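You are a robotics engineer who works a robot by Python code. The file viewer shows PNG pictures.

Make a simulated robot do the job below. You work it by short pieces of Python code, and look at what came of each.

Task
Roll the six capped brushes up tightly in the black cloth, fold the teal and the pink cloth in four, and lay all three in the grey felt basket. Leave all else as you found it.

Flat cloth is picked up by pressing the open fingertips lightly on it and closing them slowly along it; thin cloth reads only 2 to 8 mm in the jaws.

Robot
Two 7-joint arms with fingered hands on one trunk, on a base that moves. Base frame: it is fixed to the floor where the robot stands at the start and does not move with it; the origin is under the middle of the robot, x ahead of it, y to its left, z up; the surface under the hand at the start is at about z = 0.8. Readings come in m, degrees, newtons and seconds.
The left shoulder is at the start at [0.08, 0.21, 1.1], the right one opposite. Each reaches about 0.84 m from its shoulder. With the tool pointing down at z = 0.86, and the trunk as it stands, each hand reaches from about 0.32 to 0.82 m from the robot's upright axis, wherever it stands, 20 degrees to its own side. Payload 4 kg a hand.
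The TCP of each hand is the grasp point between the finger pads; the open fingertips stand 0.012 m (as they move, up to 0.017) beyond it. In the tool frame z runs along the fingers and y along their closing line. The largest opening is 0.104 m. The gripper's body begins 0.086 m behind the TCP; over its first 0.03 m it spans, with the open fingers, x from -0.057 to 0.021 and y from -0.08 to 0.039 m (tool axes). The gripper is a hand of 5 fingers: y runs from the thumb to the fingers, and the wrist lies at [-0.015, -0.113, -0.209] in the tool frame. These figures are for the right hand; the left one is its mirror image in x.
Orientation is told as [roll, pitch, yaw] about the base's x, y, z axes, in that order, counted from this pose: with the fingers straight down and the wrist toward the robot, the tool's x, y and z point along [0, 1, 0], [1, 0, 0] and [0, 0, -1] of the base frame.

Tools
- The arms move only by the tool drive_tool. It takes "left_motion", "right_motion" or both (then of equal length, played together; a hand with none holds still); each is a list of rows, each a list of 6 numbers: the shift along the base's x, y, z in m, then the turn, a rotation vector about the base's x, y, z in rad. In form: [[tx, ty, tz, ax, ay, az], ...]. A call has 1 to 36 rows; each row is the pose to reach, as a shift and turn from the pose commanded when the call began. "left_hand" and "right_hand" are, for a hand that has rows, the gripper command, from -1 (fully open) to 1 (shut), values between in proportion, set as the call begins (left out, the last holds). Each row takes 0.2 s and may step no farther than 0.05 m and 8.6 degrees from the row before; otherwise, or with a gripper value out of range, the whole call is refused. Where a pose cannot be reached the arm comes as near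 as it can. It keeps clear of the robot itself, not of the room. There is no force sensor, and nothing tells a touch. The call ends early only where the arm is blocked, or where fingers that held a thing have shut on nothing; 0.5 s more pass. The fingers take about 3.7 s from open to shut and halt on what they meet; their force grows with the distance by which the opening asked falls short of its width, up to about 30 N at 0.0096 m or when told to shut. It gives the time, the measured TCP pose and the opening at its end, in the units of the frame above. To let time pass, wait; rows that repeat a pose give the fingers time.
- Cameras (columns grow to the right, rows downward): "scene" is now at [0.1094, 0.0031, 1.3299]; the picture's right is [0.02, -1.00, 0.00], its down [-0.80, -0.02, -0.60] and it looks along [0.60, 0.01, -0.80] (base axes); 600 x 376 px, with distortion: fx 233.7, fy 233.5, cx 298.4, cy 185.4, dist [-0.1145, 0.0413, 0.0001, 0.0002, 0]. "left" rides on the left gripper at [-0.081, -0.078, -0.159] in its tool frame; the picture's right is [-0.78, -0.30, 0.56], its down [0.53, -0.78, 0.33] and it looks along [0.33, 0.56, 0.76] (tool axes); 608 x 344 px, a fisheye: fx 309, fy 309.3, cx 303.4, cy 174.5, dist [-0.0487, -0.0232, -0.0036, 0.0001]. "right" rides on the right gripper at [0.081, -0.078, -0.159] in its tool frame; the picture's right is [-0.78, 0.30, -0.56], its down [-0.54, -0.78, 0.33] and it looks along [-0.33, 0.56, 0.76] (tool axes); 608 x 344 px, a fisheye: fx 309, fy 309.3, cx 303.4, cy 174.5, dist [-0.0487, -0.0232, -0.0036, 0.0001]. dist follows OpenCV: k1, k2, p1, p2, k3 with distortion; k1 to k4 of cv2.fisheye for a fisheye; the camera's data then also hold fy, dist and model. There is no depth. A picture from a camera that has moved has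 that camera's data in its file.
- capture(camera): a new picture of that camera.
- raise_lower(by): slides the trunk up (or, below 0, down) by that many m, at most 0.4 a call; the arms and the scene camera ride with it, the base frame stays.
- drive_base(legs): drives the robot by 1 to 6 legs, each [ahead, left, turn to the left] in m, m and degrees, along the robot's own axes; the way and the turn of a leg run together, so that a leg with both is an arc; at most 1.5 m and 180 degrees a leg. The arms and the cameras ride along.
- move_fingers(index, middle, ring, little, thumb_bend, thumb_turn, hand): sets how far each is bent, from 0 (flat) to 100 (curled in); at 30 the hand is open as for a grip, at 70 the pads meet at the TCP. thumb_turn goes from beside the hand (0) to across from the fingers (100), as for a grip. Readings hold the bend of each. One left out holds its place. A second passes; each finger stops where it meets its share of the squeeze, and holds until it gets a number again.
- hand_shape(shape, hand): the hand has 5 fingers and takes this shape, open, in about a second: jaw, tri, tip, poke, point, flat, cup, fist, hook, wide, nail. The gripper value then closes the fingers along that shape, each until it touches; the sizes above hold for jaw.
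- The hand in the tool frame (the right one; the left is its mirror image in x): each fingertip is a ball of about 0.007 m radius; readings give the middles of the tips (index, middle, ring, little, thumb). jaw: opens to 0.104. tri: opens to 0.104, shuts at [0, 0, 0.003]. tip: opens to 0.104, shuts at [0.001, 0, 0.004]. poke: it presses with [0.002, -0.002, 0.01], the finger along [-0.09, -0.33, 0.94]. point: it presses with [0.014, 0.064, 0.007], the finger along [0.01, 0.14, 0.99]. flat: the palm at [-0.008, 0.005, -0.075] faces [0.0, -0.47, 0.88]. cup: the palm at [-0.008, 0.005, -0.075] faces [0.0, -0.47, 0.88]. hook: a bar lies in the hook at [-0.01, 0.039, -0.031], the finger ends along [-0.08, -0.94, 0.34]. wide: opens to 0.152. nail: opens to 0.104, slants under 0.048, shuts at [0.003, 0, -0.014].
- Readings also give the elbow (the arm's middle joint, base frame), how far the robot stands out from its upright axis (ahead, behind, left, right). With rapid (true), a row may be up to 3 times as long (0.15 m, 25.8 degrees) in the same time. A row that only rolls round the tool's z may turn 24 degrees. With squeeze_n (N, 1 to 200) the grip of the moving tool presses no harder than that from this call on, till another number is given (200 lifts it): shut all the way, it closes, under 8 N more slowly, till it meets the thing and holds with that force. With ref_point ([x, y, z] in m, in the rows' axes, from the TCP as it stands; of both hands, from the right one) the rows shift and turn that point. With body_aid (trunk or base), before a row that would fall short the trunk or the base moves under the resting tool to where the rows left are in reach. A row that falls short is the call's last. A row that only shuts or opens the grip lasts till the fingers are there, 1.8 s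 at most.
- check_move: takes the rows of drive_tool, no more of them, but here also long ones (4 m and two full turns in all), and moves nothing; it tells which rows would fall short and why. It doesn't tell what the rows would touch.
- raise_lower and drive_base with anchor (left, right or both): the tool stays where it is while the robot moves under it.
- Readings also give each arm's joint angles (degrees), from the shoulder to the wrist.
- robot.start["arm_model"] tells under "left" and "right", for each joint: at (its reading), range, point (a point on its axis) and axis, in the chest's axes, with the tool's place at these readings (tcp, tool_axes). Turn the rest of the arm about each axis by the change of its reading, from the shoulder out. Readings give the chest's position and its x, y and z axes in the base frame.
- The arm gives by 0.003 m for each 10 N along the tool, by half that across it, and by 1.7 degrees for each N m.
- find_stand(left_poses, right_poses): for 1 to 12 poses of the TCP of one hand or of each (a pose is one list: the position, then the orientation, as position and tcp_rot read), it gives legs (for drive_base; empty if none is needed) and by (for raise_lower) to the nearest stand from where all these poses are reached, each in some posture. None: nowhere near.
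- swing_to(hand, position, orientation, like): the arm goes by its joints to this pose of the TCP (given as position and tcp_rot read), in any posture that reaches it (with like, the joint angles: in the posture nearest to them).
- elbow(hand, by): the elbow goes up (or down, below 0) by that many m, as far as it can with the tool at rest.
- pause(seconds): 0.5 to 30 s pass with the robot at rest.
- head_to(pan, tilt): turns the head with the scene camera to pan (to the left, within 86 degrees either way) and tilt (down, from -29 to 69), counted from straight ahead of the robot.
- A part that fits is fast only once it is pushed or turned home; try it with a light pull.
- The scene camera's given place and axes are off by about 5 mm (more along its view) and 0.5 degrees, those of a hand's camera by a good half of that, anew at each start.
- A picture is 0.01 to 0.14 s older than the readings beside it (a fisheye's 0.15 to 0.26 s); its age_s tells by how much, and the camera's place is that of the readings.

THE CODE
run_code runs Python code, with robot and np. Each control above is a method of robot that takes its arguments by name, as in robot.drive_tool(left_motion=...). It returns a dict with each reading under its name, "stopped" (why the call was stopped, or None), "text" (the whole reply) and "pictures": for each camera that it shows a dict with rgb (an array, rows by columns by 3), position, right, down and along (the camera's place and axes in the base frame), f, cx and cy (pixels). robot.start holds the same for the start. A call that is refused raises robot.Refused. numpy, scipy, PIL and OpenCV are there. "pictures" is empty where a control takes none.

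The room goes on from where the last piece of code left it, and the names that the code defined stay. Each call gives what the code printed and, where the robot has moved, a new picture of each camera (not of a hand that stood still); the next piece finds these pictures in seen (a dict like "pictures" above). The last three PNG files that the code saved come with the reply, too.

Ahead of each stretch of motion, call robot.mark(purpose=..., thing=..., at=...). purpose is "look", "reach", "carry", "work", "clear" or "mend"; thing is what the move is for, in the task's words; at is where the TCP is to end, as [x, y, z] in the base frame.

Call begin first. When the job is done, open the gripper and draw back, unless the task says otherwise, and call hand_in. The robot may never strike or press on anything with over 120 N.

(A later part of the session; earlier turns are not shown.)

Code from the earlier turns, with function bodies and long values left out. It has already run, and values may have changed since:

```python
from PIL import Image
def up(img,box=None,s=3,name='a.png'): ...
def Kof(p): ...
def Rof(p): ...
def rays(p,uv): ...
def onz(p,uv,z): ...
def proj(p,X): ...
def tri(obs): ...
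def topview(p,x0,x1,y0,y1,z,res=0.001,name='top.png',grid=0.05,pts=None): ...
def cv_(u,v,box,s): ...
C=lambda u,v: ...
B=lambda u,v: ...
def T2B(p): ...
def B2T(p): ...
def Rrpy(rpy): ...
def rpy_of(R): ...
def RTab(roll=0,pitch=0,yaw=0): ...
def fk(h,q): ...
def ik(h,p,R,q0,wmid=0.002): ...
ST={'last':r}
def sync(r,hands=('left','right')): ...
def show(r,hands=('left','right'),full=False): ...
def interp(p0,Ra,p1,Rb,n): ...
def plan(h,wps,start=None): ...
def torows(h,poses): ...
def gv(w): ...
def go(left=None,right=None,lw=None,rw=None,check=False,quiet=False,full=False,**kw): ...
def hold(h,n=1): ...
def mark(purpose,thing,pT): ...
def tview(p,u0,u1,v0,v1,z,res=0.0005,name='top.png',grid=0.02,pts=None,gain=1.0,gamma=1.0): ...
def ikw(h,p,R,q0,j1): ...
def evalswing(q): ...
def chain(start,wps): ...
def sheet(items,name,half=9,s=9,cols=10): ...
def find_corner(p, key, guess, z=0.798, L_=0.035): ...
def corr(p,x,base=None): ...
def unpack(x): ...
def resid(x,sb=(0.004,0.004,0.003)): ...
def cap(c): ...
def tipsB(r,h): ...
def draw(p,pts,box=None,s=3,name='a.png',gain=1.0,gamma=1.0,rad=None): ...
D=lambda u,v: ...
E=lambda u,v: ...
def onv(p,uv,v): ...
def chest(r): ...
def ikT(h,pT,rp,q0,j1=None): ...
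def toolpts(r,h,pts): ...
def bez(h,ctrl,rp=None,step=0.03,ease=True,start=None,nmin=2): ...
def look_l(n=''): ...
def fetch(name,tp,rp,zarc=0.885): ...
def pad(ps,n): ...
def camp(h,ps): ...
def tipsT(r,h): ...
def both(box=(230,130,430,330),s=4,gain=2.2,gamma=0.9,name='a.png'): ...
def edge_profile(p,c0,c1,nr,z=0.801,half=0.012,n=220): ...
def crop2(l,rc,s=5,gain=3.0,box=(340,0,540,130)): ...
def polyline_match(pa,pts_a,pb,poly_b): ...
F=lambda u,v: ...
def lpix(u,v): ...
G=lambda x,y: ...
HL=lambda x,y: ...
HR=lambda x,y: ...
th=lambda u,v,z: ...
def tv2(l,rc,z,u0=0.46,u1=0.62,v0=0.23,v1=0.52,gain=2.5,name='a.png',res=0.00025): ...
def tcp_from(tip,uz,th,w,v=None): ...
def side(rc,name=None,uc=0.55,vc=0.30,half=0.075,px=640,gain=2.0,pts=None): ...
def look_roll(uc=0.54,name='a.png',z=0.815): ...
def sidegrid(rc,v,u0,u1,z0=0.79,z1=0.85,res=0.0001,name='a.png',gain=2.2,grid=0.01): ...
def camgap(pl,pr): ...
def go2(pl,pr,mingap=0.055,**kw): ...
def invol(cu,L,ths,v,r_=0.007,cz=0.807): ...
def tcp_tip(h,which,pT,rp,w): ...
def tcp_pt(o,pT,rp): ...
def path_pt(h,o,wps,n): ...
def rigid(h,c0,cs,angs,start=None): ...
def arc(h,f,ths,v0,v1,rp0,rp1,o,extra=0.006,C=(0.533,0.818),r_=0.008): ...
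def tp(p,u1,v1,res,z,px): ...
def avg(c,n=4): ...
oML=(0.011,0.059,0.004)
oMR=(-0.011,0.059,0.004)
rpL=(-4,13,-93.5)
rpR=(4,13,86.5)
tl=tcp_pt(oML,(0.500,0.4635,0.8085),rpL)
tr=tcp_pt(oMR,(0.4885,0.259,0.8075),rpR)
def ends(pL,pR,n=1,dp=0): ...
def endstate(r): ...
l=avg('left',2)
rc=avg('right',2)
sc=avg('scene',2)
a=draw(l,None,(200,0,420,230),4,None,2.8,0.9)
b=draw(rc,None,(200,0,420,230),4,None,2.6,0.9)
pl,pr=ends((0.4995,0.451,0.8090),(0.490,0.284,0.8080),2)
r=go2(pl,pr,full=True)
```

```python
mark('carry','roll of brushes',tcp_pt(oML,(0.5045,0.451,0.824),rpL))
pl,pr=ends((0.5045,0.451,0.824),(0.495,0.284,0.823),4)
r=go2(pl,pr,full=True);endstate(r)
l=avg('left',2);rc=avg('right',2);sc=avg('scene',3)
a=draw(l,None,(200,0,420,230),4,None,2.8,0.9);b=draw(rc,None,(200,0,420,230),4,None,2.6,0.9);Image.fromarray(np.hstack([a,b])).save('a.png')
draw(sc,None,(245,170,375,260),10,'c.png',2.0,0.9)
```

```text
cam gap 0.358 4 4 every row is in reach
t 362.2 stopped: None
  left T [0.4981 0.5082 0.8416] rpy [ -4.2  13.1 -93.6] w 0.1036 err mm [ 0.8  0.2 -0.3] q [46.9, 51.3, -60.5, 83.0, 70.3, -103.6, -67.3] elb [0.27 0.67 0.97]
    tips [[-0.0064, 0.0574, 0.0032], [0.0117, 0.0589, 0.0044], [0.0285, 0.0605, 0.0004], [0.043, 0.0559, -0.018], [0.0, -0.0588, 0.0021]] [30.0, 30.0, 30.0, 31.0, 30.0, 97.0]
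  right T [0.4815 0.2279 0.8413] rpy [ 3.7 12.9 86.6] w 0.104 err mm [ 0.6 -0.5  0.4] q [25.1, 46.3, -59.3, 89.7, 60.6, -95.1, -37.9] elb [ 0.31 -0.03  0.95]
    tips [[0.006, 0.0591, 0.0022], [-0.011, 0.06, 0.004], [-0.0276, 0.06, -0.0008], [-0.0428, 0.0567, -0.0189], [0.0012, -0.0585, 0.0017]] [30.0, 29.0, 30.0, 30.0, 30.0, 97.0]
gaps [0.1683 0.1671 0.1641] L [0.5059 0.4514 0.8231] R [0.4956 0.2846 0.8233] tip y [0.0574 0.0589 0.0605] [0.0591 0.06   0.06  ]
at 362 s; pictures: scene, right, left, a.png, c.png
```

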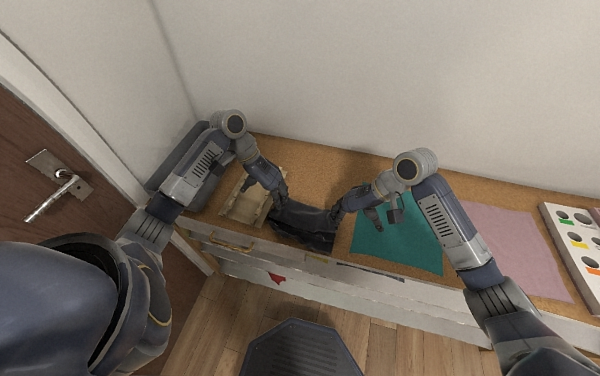

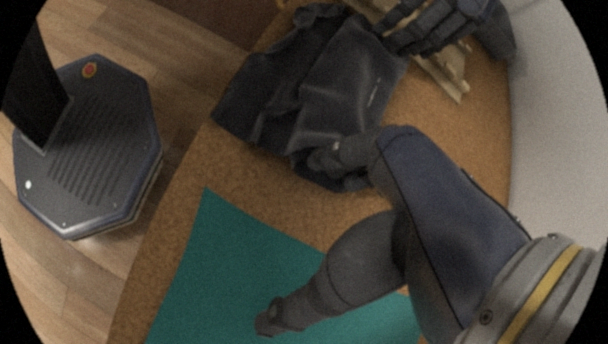

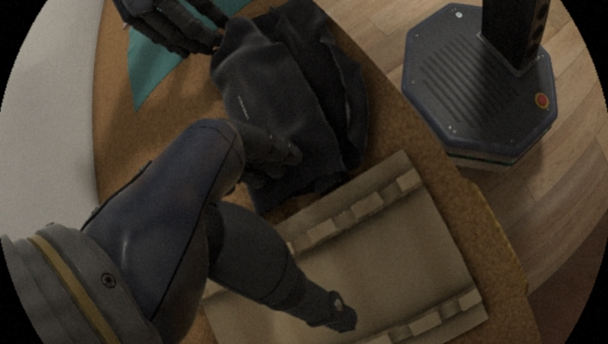

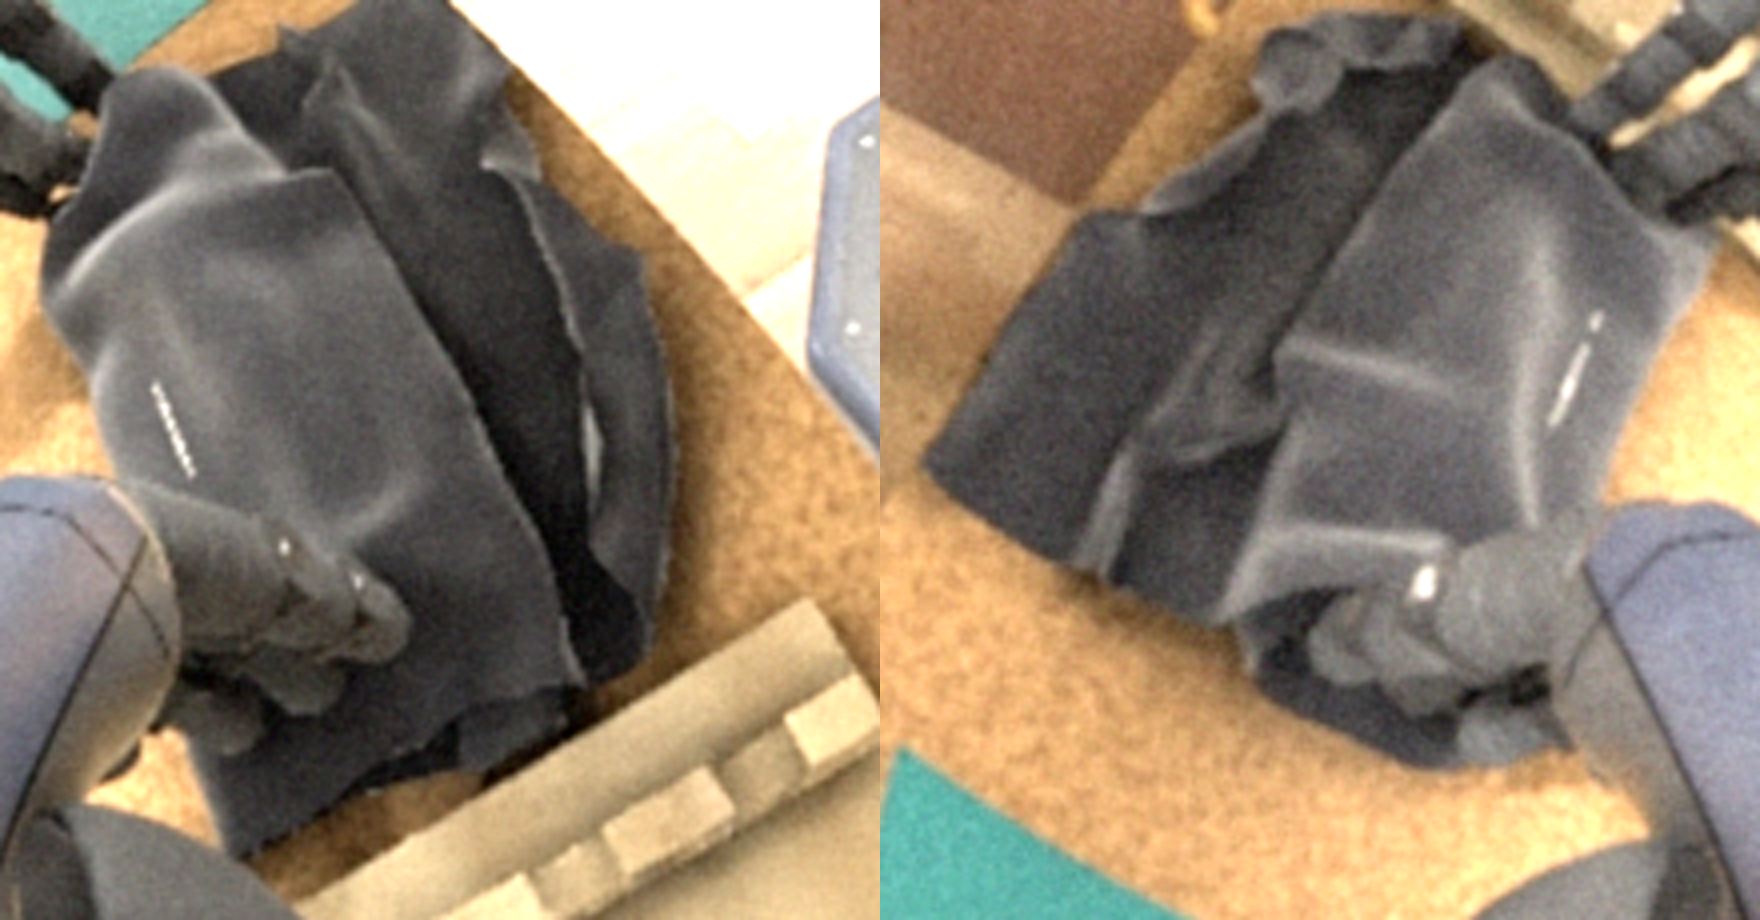

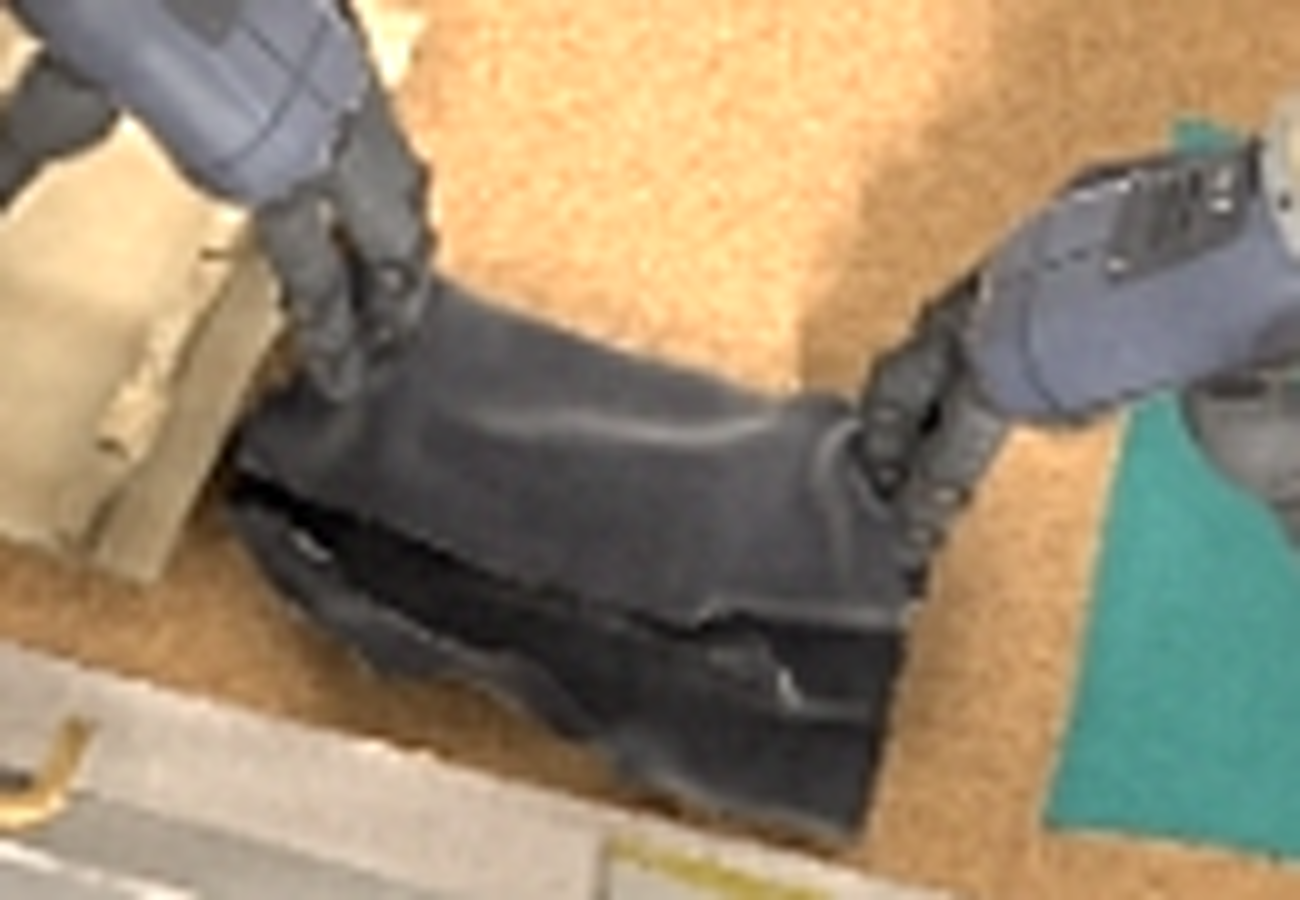

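```python
mark('reach','black cloth',(0.49,0.272,0.86))
pl=bez('left',[tcp_pt(oML,(0.50,0.456,0.84),rpL),tcp_pt(oML,(0.49,0.475,0.862),rpL)],(0,5,-90),step=0.02,nmin=4)
pr=bez('right',[(0.481,0.222,0.875),(0.485,0.25,0.885),(0.49,0.268,0.862)],(0,-4,0),step=0.03)
r=go2(pl,pr,rw=0.045)
l=avg('left',3);rc=avg('right',3)
tview(l,0.39,0.57,0.36,0.52,0.806,0.0002,'a.png',0.02,gain=2.8)
tview(rc,0.39,0.57,0.23,0.50,0.806,0.00025,'b.png',0.02,gain=2.6)
```

```text
cam gap 0.249 4 14 every row is in reach
t 366.0 stopped: None
  left T [0.4835 0.5326 0.8794] rpy [  0.    4.8 -90. ] w 0.1032 err mm [ 0.7  0.7 -0.5] q [57.9, 53.3, -60.5, 88.6, 81.2, -102.7, -68.3] elb [0.23 0.7  0.97]
  right T [0.4908 0.2671 0.8621] rpy [-0.4 -4.3  0.1] w 0.0447 err mm [ 0.8 -0.9  0.1] q [12.4, 29.9, -63.1, 110.0, -6.1, -98.1, 51.6] elb [0.26 0.02 0.9 ]
at 366 s; pictures: scene, right, left, a.png, b.png
```

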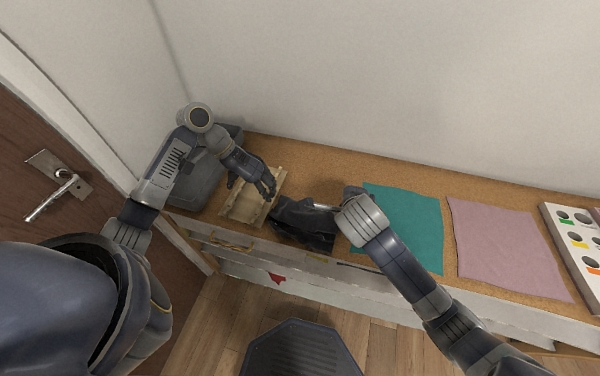

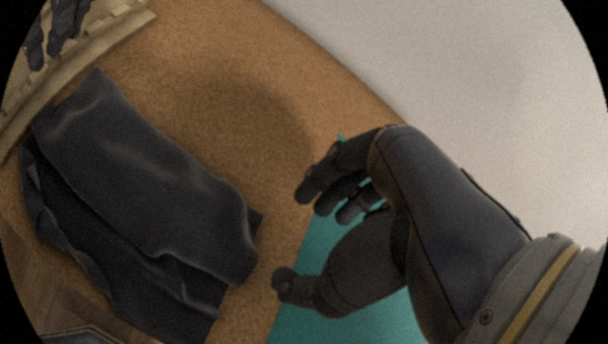

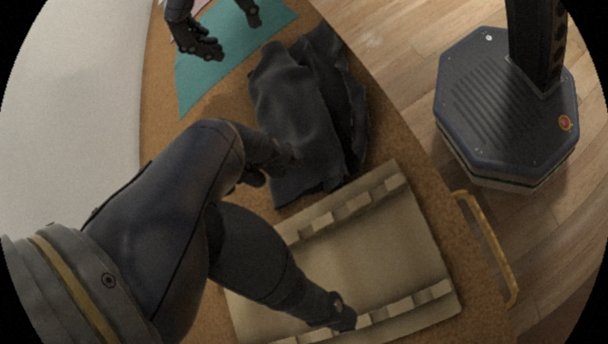

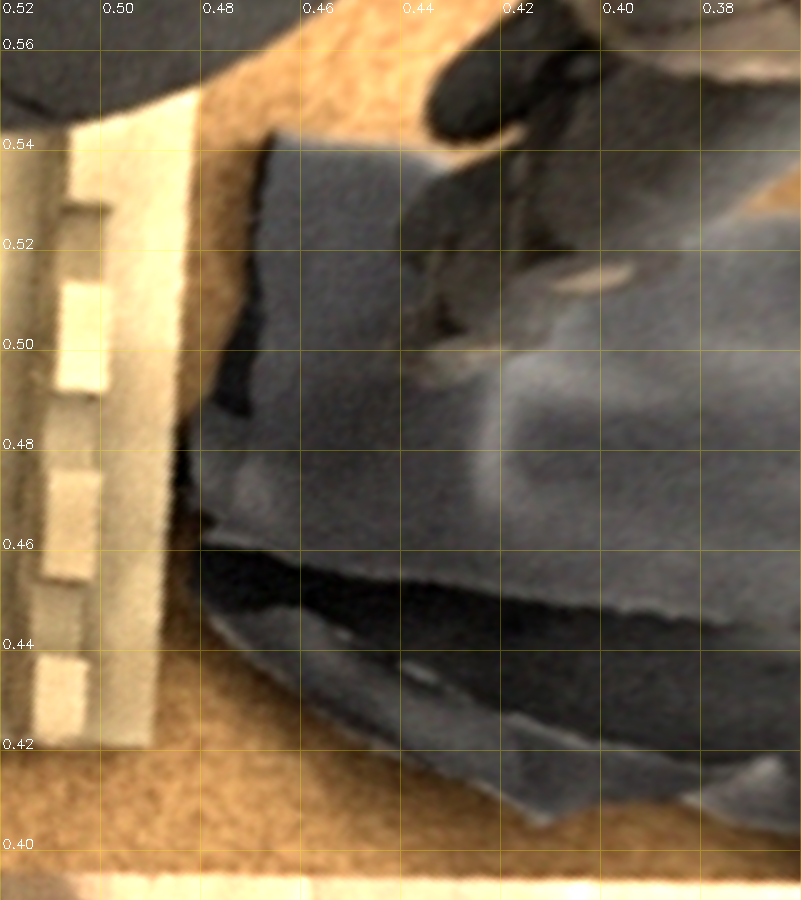

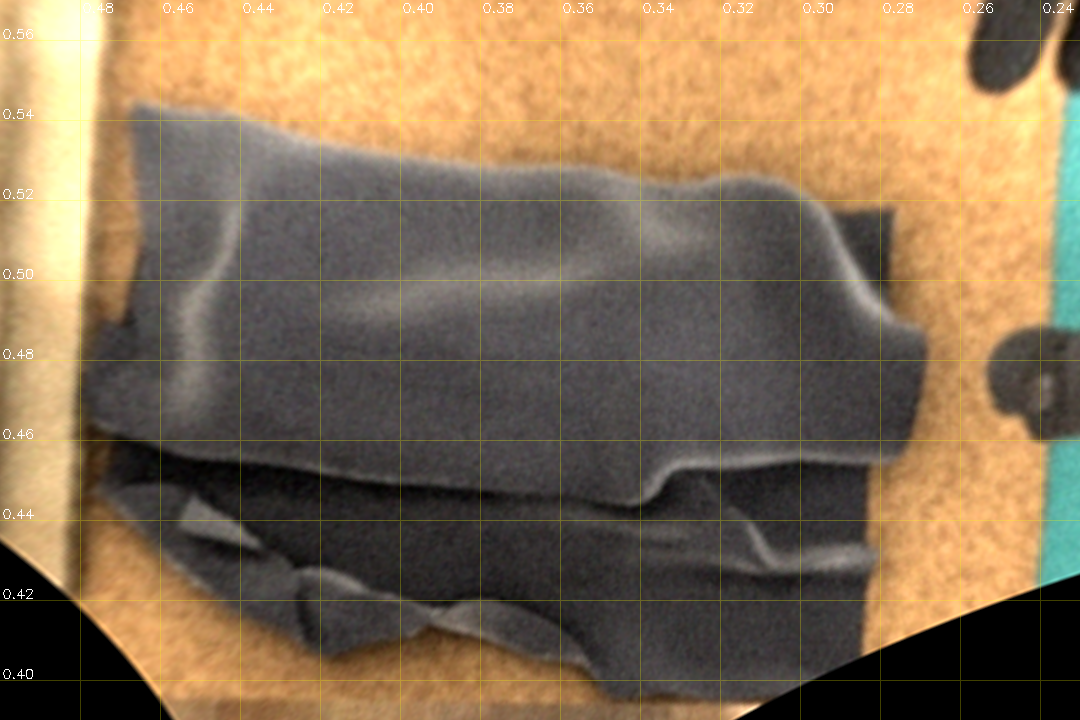

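```python
s=avg('scene',4);l=avg('left',4);rc=avg('right',4)
tview(s,0.36,0.80,-0.05,0.90,0.81,0.001,'top.png',0.05,gain=1.3)
a=draw(l,None,None,2,None,1.8,0.9);b=draw(rc,None,None,2,None,1.8,0.9)
Image.fromarray(np.vstack([a,b])).save('a.png')
draw(s,None,None,2,'b.png',1.2,0.9);
```

```text
at 366 s; pictures: top.png, a.png, b.png
```

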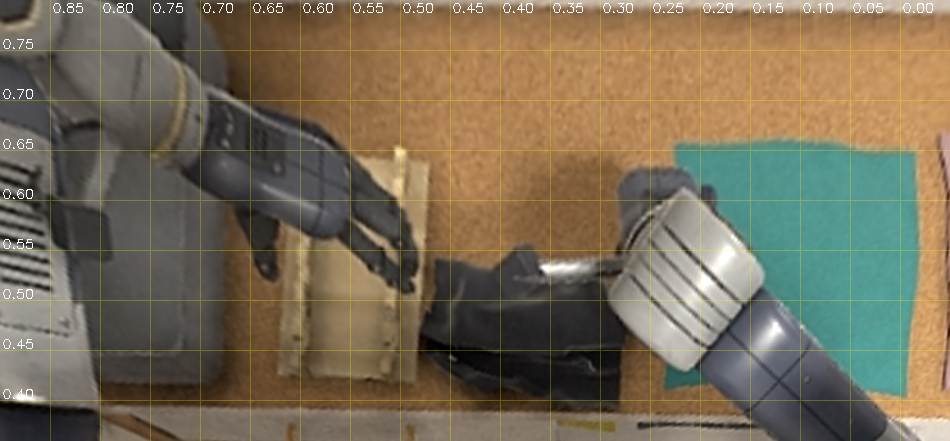

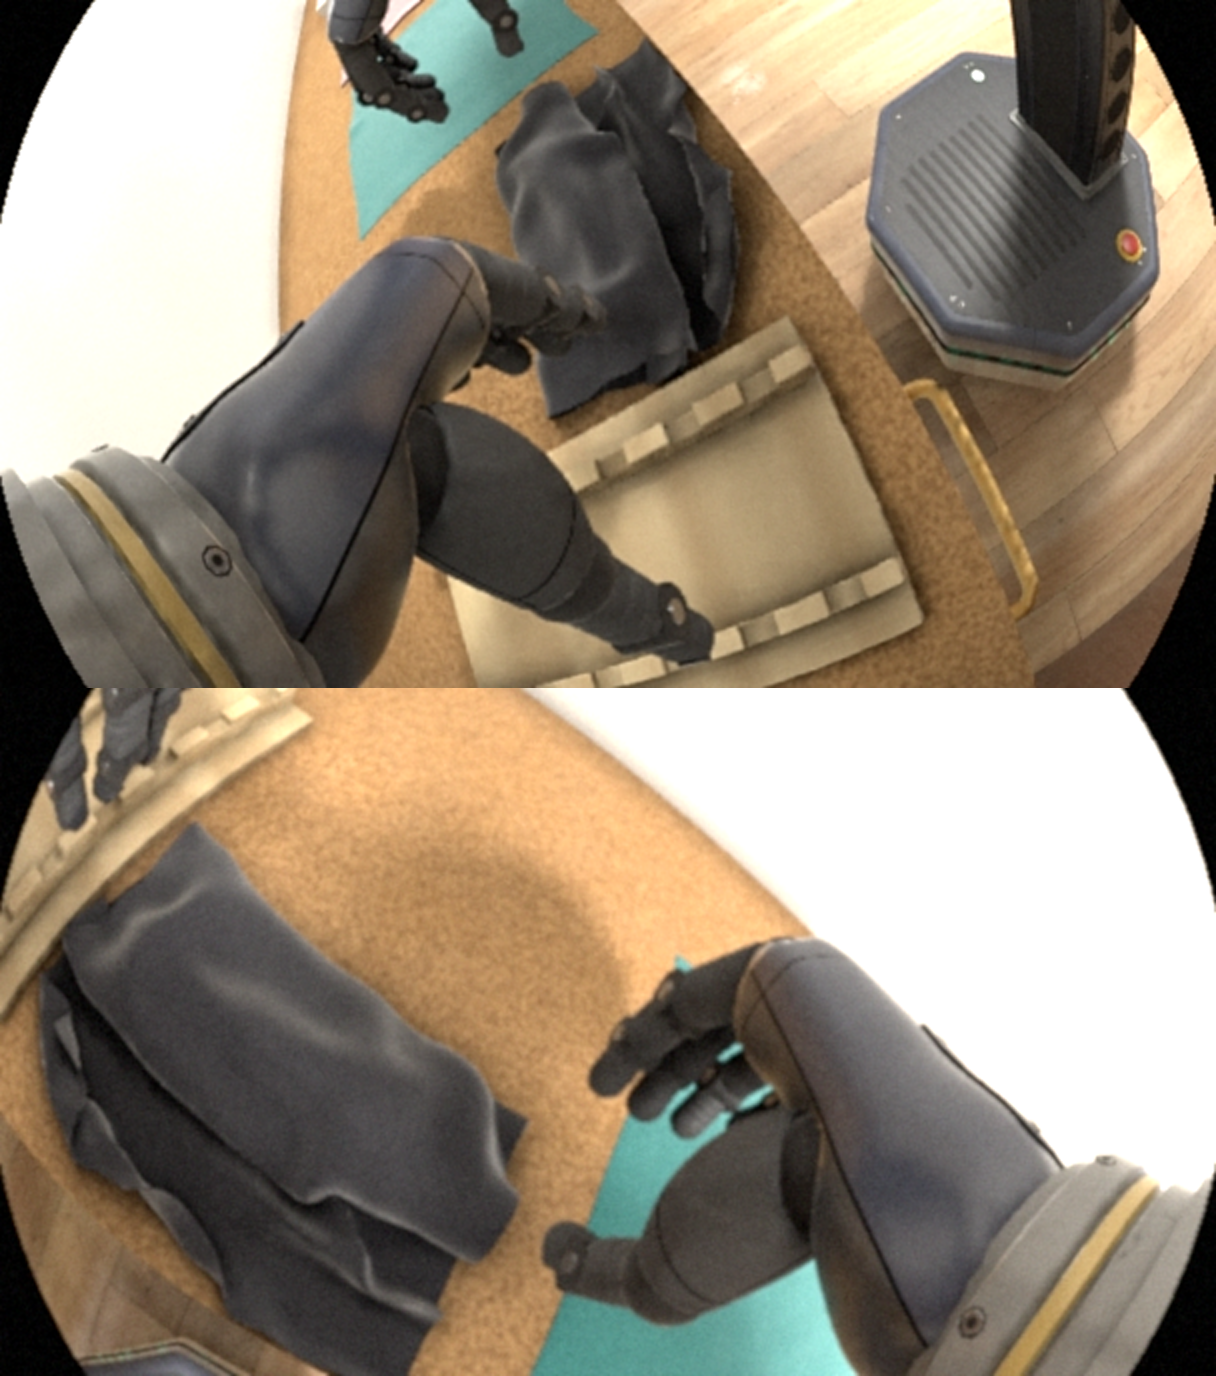

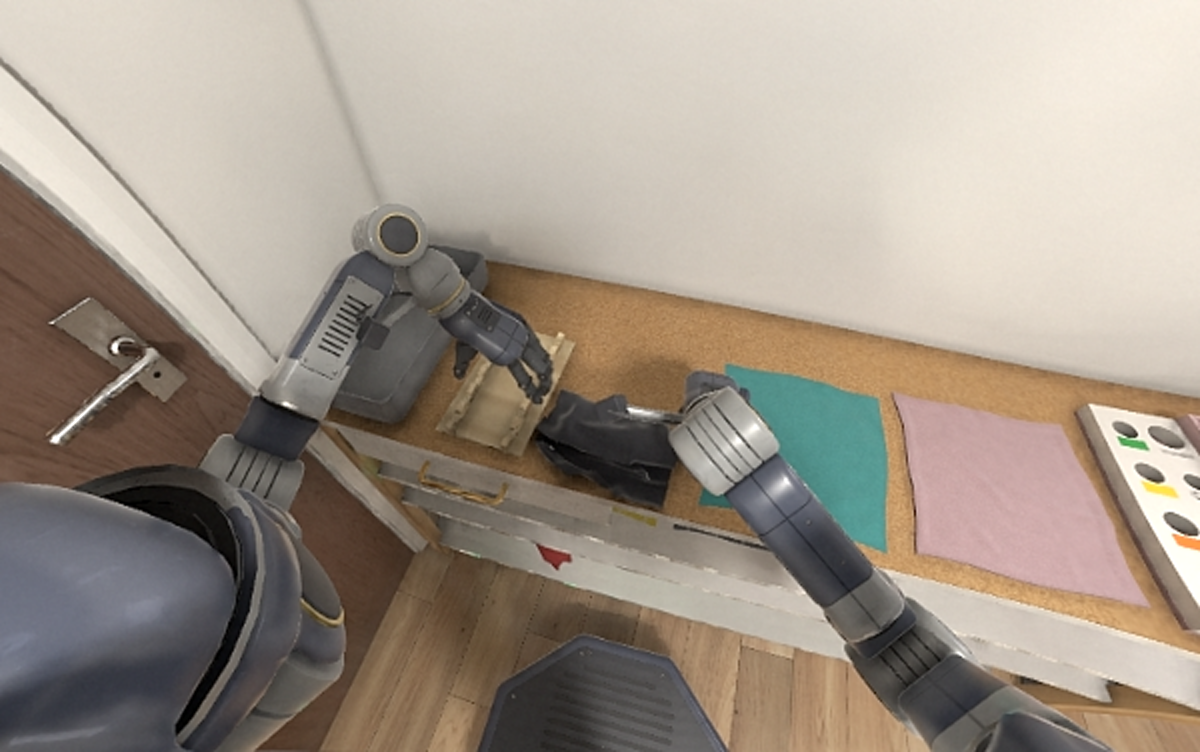

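```python
l=avg('left',8);rc=avg('right',8)
tview(rc,0.37,0.57,0.23,0.51,0.812,0.00025,'top.png',0.02,gain=3.0)
tview(l,0.37,0.57,0.23,0.51,0.812,0.00025,'a.png',0.02,gain=3.0)
print(B2T(l['position']),B2T(rc['position']))
draw(rc,None,(0,50,290,344),4,'b.png',3.0,0.9);
```

```text
[0.4041 0.5962 1.0416] [0.4024 0.3515 1.01  ]
at 366 s; pictures: top.png, a.png, b.png
```

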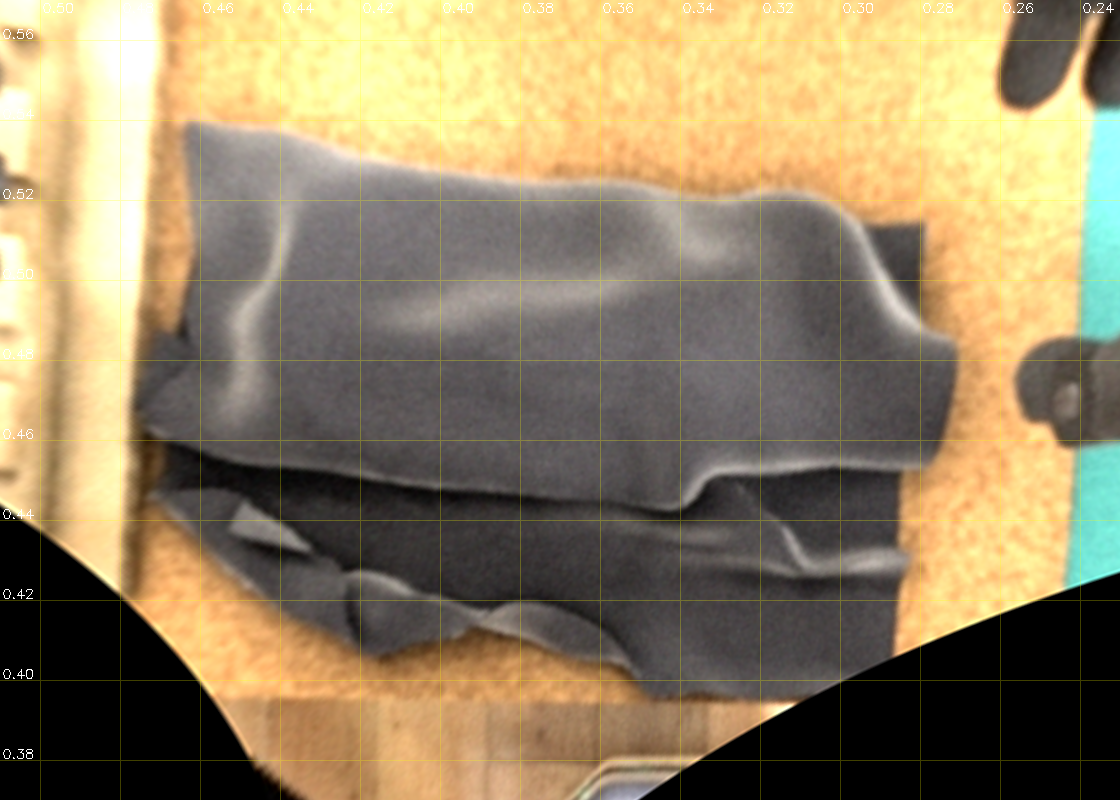

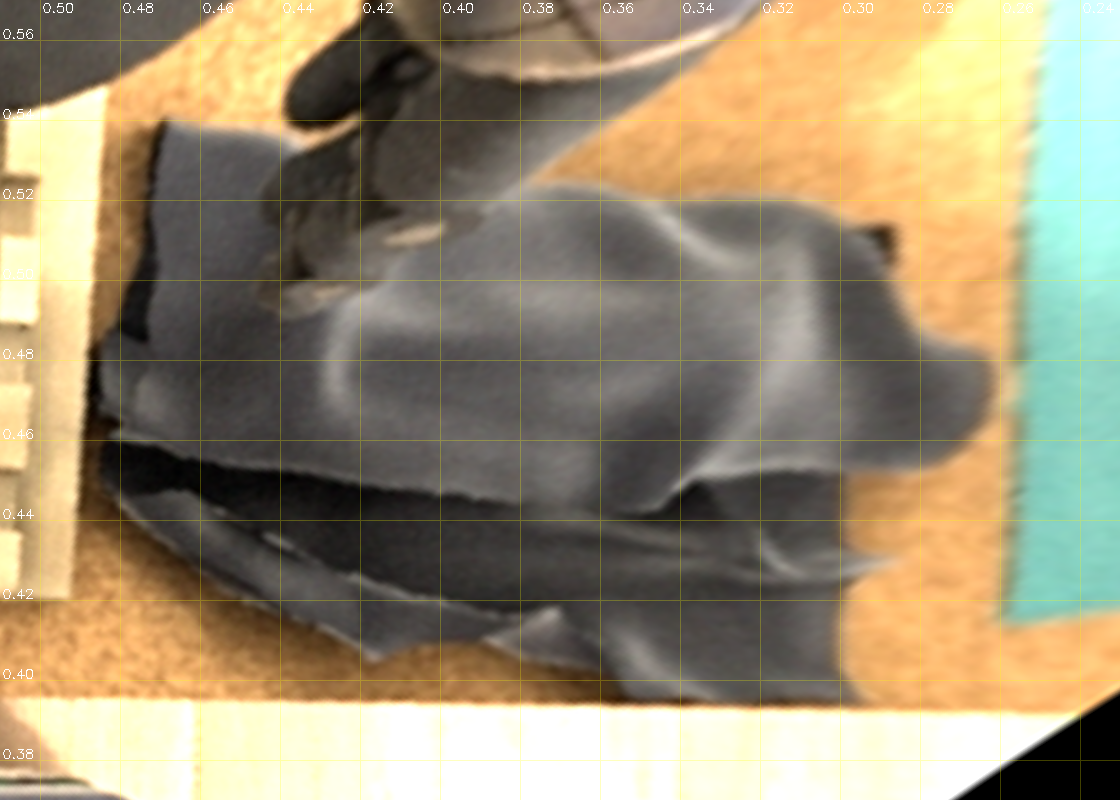

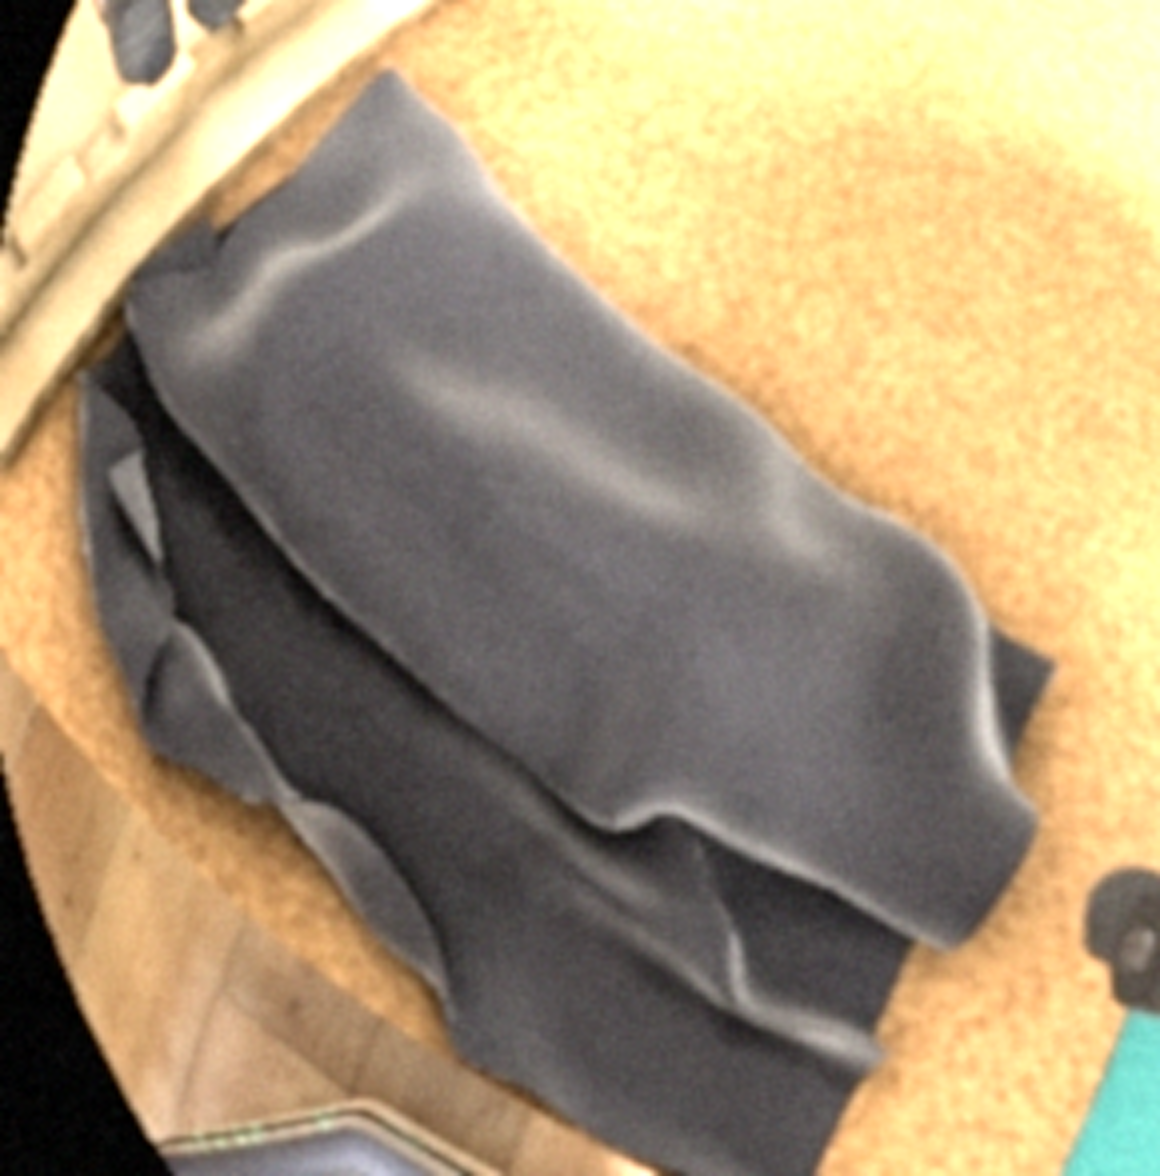

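```python
r=ST['last']
print([k for k in r if k not in('text','pictures')])
for h in('left','right'):
    print(h,r[h+'_grip_width'],r[h+'_fingertips'],r[h+'_bend']);print(tipsT(r,h))
def tri2(pa,pb,u1=0.57,v1=0.51,res=0.00025,z=0.812):
    a=tp(rc,u1,v1,res,z,pa);b=tp(l,u1,v1,res,z,pb)
    return a,b
def ray(p,px,u1=0.57,v1=0.51,res=0.00025,z=0.812):
    o=B2T(p['position']);q=np.array((u1-px[1]*res,v1-px[0]*res,z));return o,(q-o)/np.linalg.norm(q-o)
def cross(ra,rb):
    (o1,d1),(o2,d2)=ra,rb;t=np.linalg.lstsq(np.c_[d1,-d2],o2-o1,rcond=None)[0];a=o1+t[0]*d1;b=o2+t[1]*d2
    return ((a+b)/2).round(4),round(float(np.linalg.norm(a-b))*1000,1)
for n,pa,pb in [('front L corner',(187,122),(163,120)),('bottom R front',(925,224),(893,227)),('ear front',(955,345),(985,355)),('ear rear',(930,466),(950,466)),('small pleat end',(908,553),(897,560)),('eave kink',(683,508),(650,510)),('curl low corner',(378,657),(375,658)),('curl pinch',(485,622),(485,640)),('eave L',(140,412),(110,432)),('curl L',(155,495),(112,485)),('tail R at edge',(893,660),(840,640))]:
    print(n,cross(ray(rc,pa),ray(l,pb)))
```

```text
['stopped', 'time_s', 'left_position', 'left_tcp_rot', 'left_grip_width', 'left_shape', 'left_bend', 'left_fingertips', 'left_joint angles', 'left_elbow', 'right_position', 'right_tcp_rot', 'right_grip_width', 'right_shape', 'right_bend', 'right_fingertips', 'right_joint angles', 'right_elbow', "left joints allow a turn about the tool's z of", "right joints allow a turn about the tool's z of", 'trunk travel left (down, up)', 'robot x, y, heading', 'stands out', 'chest position', 'chest axes', 'head pan, tilt']
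left 0.1032 [[-0.0064, 0.0574, 0.0032], [0.0117, 0.0589, 0.0044], [0.0285, 0.0605, 0.0004], [0.043, 0.0559, -0.018], [0.0, -0.0588, 0.0021]] [30.0, 30.0, 30.0, 31.0, 30.0, 97.0]
[[0.4771 0.4757 0.8714]
 [0.4952 0.4743 0.8701]
 [0.512  0.4724 0.8739]
 [0.5265 0.4754 0.8927]
 [0.4835 0.5914 0.8822]]
right 0.0447 [[0.0057, 0.0286, 0.0038], [-0.0109, 0.0286, 0.0042], [-0.0285, 0.0296, 0.0], [-0.0423, 0.0313, -0.0115], [0.0, -0.0307, 0.0025]] [53.0, 53.0, 53.0, 53.0, 52.0, 100.0]
[[0.5196 0.2728 0.8604]
 [0.5197 0.2562 0.8601]
 [0.5204 0.2387 0.8645]
 [0.5212 0.225  0.8762]
 [0.4604 0.267  0.8573]]
front L corner (array([0.5432, 0.4663, 0.8066]), 0.0)
bottom R front (array([0.5175, 0.2762, 0.8045]), 1.3)
ear front (array([0.4795, 0.2747, 0.8199]), 1.8)
ear rear (array([0.4524, 0.2793, 0.8168]), 0.2)
small pleat end (array([0.4312, 0.2822, 0.8096]), 1.8)
eave kink (array([0.4442, 0.3388, 0.804 ]), 0.8)
curl low corner (array([0.4056, 0.4157, 0.8113]), 0.3)
curl pinch (array([0.4122, 0.3888, 0.8122]), 4.5)
eave L (array([0.4663, 0.4788, 0.8055]), 5.3)
curl L (array([0.4495, 0.4773, 0.8022]), 2.2)
tail R at edge (array([0.4078, 0.2823, 0.7983]), 5.2)
at 366 s; pictures: none, as the robot has not moved
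```

```python
rp=(0,-3,15);w=0.078
def TT(p,rp=rp,w=w,h='right'): return tcp_tip(h,'t',p,rp,w)
mark('reach','black cloth roll',TT((0.452,0.306,0.808)))
p0=TT((0.448,0.258,0.8085))
P1=bez('right',[(p0[0],p0[1],0.85),p0],rp,step=0.012,nmin=6)
P2=plan('right',[(TT((0.448,0.27,0.808)),rp,0.012),(TT((0.449,0.298,0.808)),rp,0.008),(TT((0.451,0.327,0.808)),rp,0.008)],start=P1[-1])
go(right=P1+P2,rw=w,check=True)
r=go(right=P1+P2,rw=w,full=True)
print(tipsT(r,'right'))
l=avg('left',6);rc=avg('right',6)
a=tview(rc,0.37,0.57,0.23,0.51,0.812,0.00025,'top.png',0.02,gain=3.0)
tview(l,0.37,0.57,0.23,0.51,0.812,0.00025,'a.png',0.02,gain=3.0);
```

```text
16 rows every row is in reach
right fingertips at the last pose, as now bent (base frame): [[0.563, 0.284, 0.811], [0.565, 0.267, 0.811], [0.568, 0.251, 0.816], [0.572, 0.237, 0.828], [0.505, 0.27, 0.81]]
t 369.7 stopped: None
  right T [0.497  0.3382 0.8139] rpy [-0.5 -3.2 14.7] w 0.079 err mm [ 0.8 -0.9  0.4] q [6.3, 31.5, -64.7, 97.7, -0.8, -83.1, 47.6] elb [0.27 0.04 0.9 ]
    tips [[0.0064, 0.0458, 0.0037], [-0.0109, 0.0463, 0.0045], [-0.0274, 0.0457, 0.0001], [-0.0427, 0.0469, -0.0141], [-0.0018, -0.0478, 0.0026]] [40.0, 40.0, 40.0, 41.0, 39.0, 99.0]
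[[0.5398 0.356  0.8127]
 [0.5447 0.3394 0.8121]
 [0.5481 0.3233 0.8166]
 [0.5523 0.3087 0.831 ]
 [0.4514 0.3244 0.8087]]
at 370 s; pictures: scene, right, top.png, a.png
```

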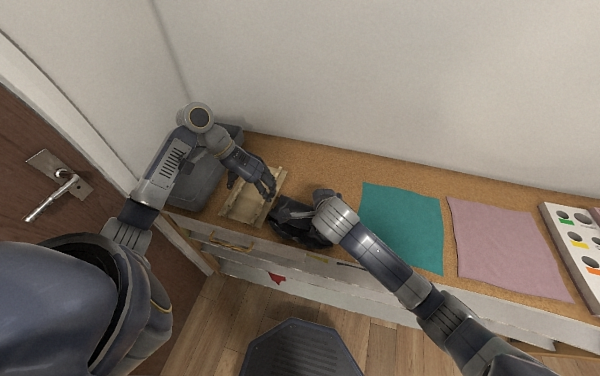

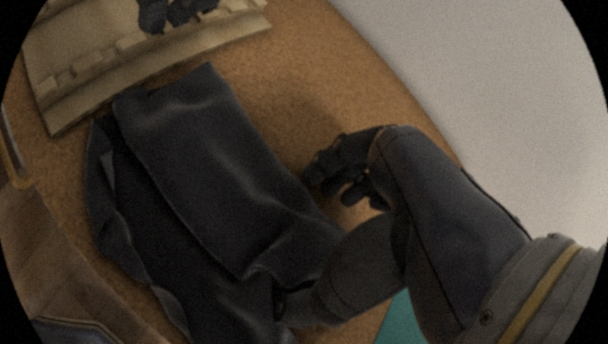

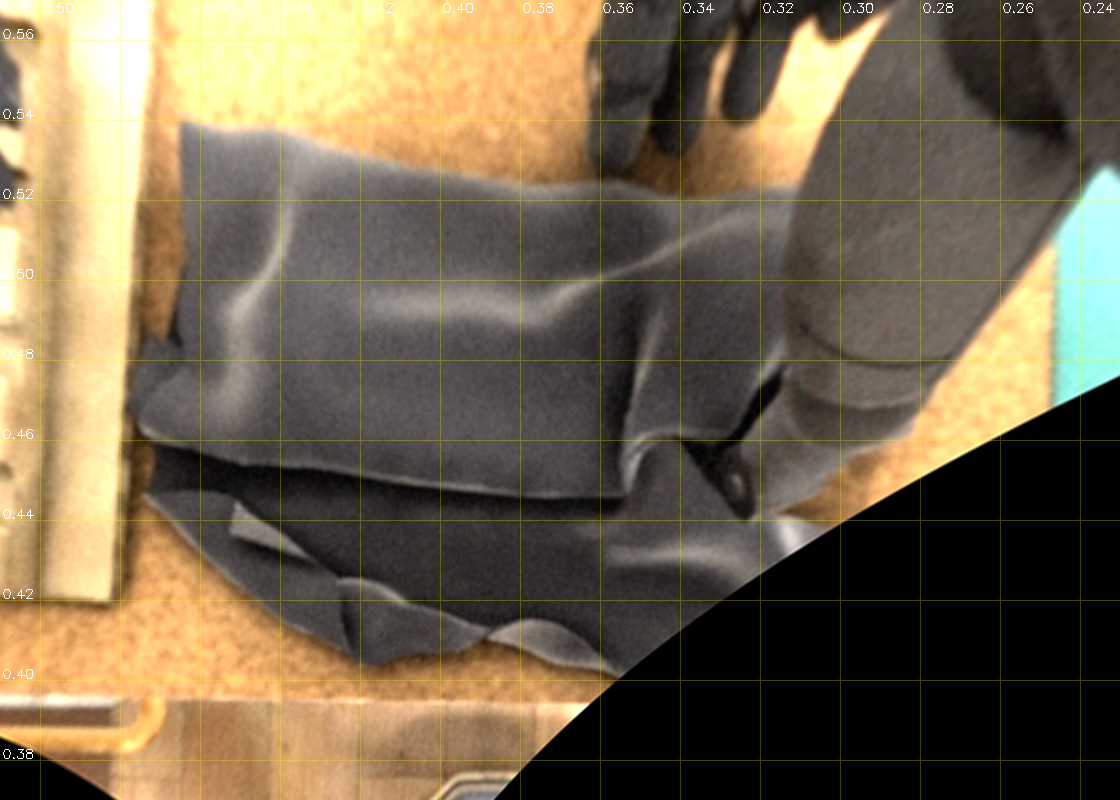

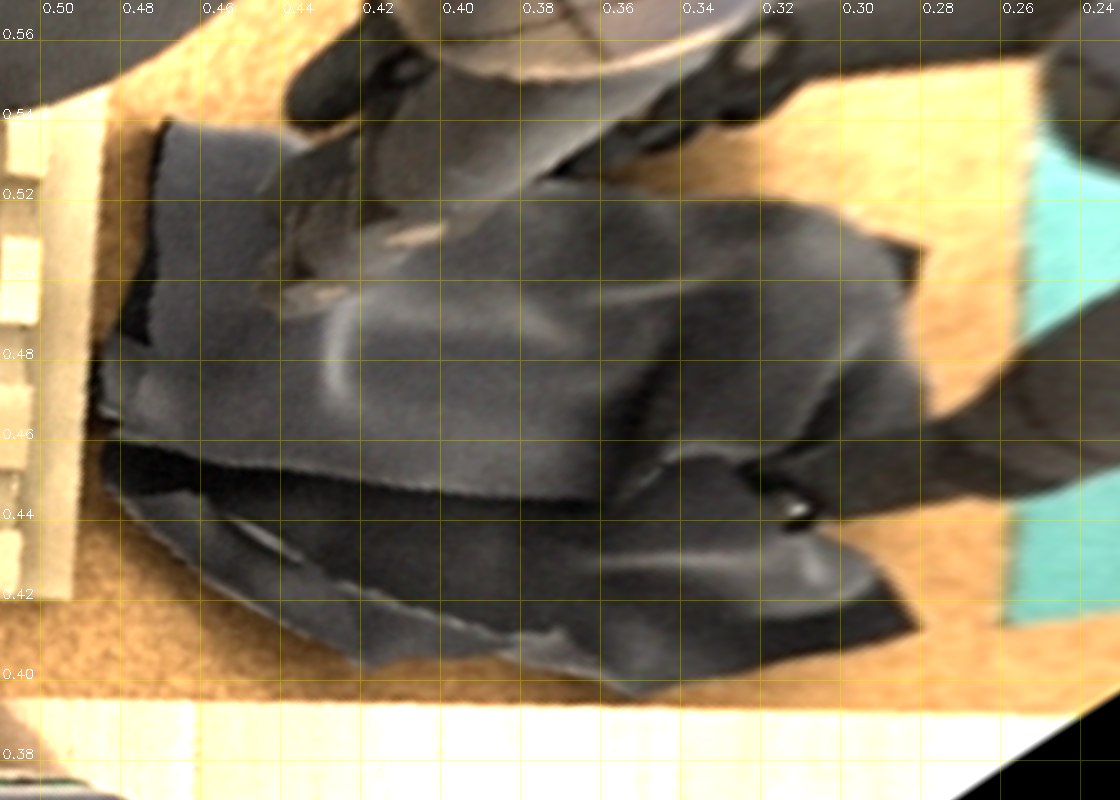

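```python
P=plan('right',[(TT((0.450,0.304,0.8095)),rp,0.008)])
r=go(right=P)
print(tipsT(r,'right'))
l=avg('left',8);rc=avg('right',8)
draw(l,None,(225,10,365,130),8,'a.png',3.2,0.9)
draw(rc,None,(200,190,400,344),6,'b.png',3.5,0.9);
```

```text
t 370.7 stopped: None
  right T [0.4958 0.315  0.8152] rpy [-0.4 -3.3 14.7] w 0.0784 err mm [ 0.6 -1.1  0.2] q [12.7, 29.0, -66.9, 101.4, -0.9, -82.7, 44.3] elb [0.26 0.02 0.9 ]
[[0.5386 0.3328 0.8141]
 [0.5435 0.3162 0.8134]
 [0.5468 0.3001 0.8179]
 [0.5511 0.2855 0.8323]
 [0.4505 0.3027 0.8097]]
at 371 s; pictures: scene, right, a.png, b.png
```

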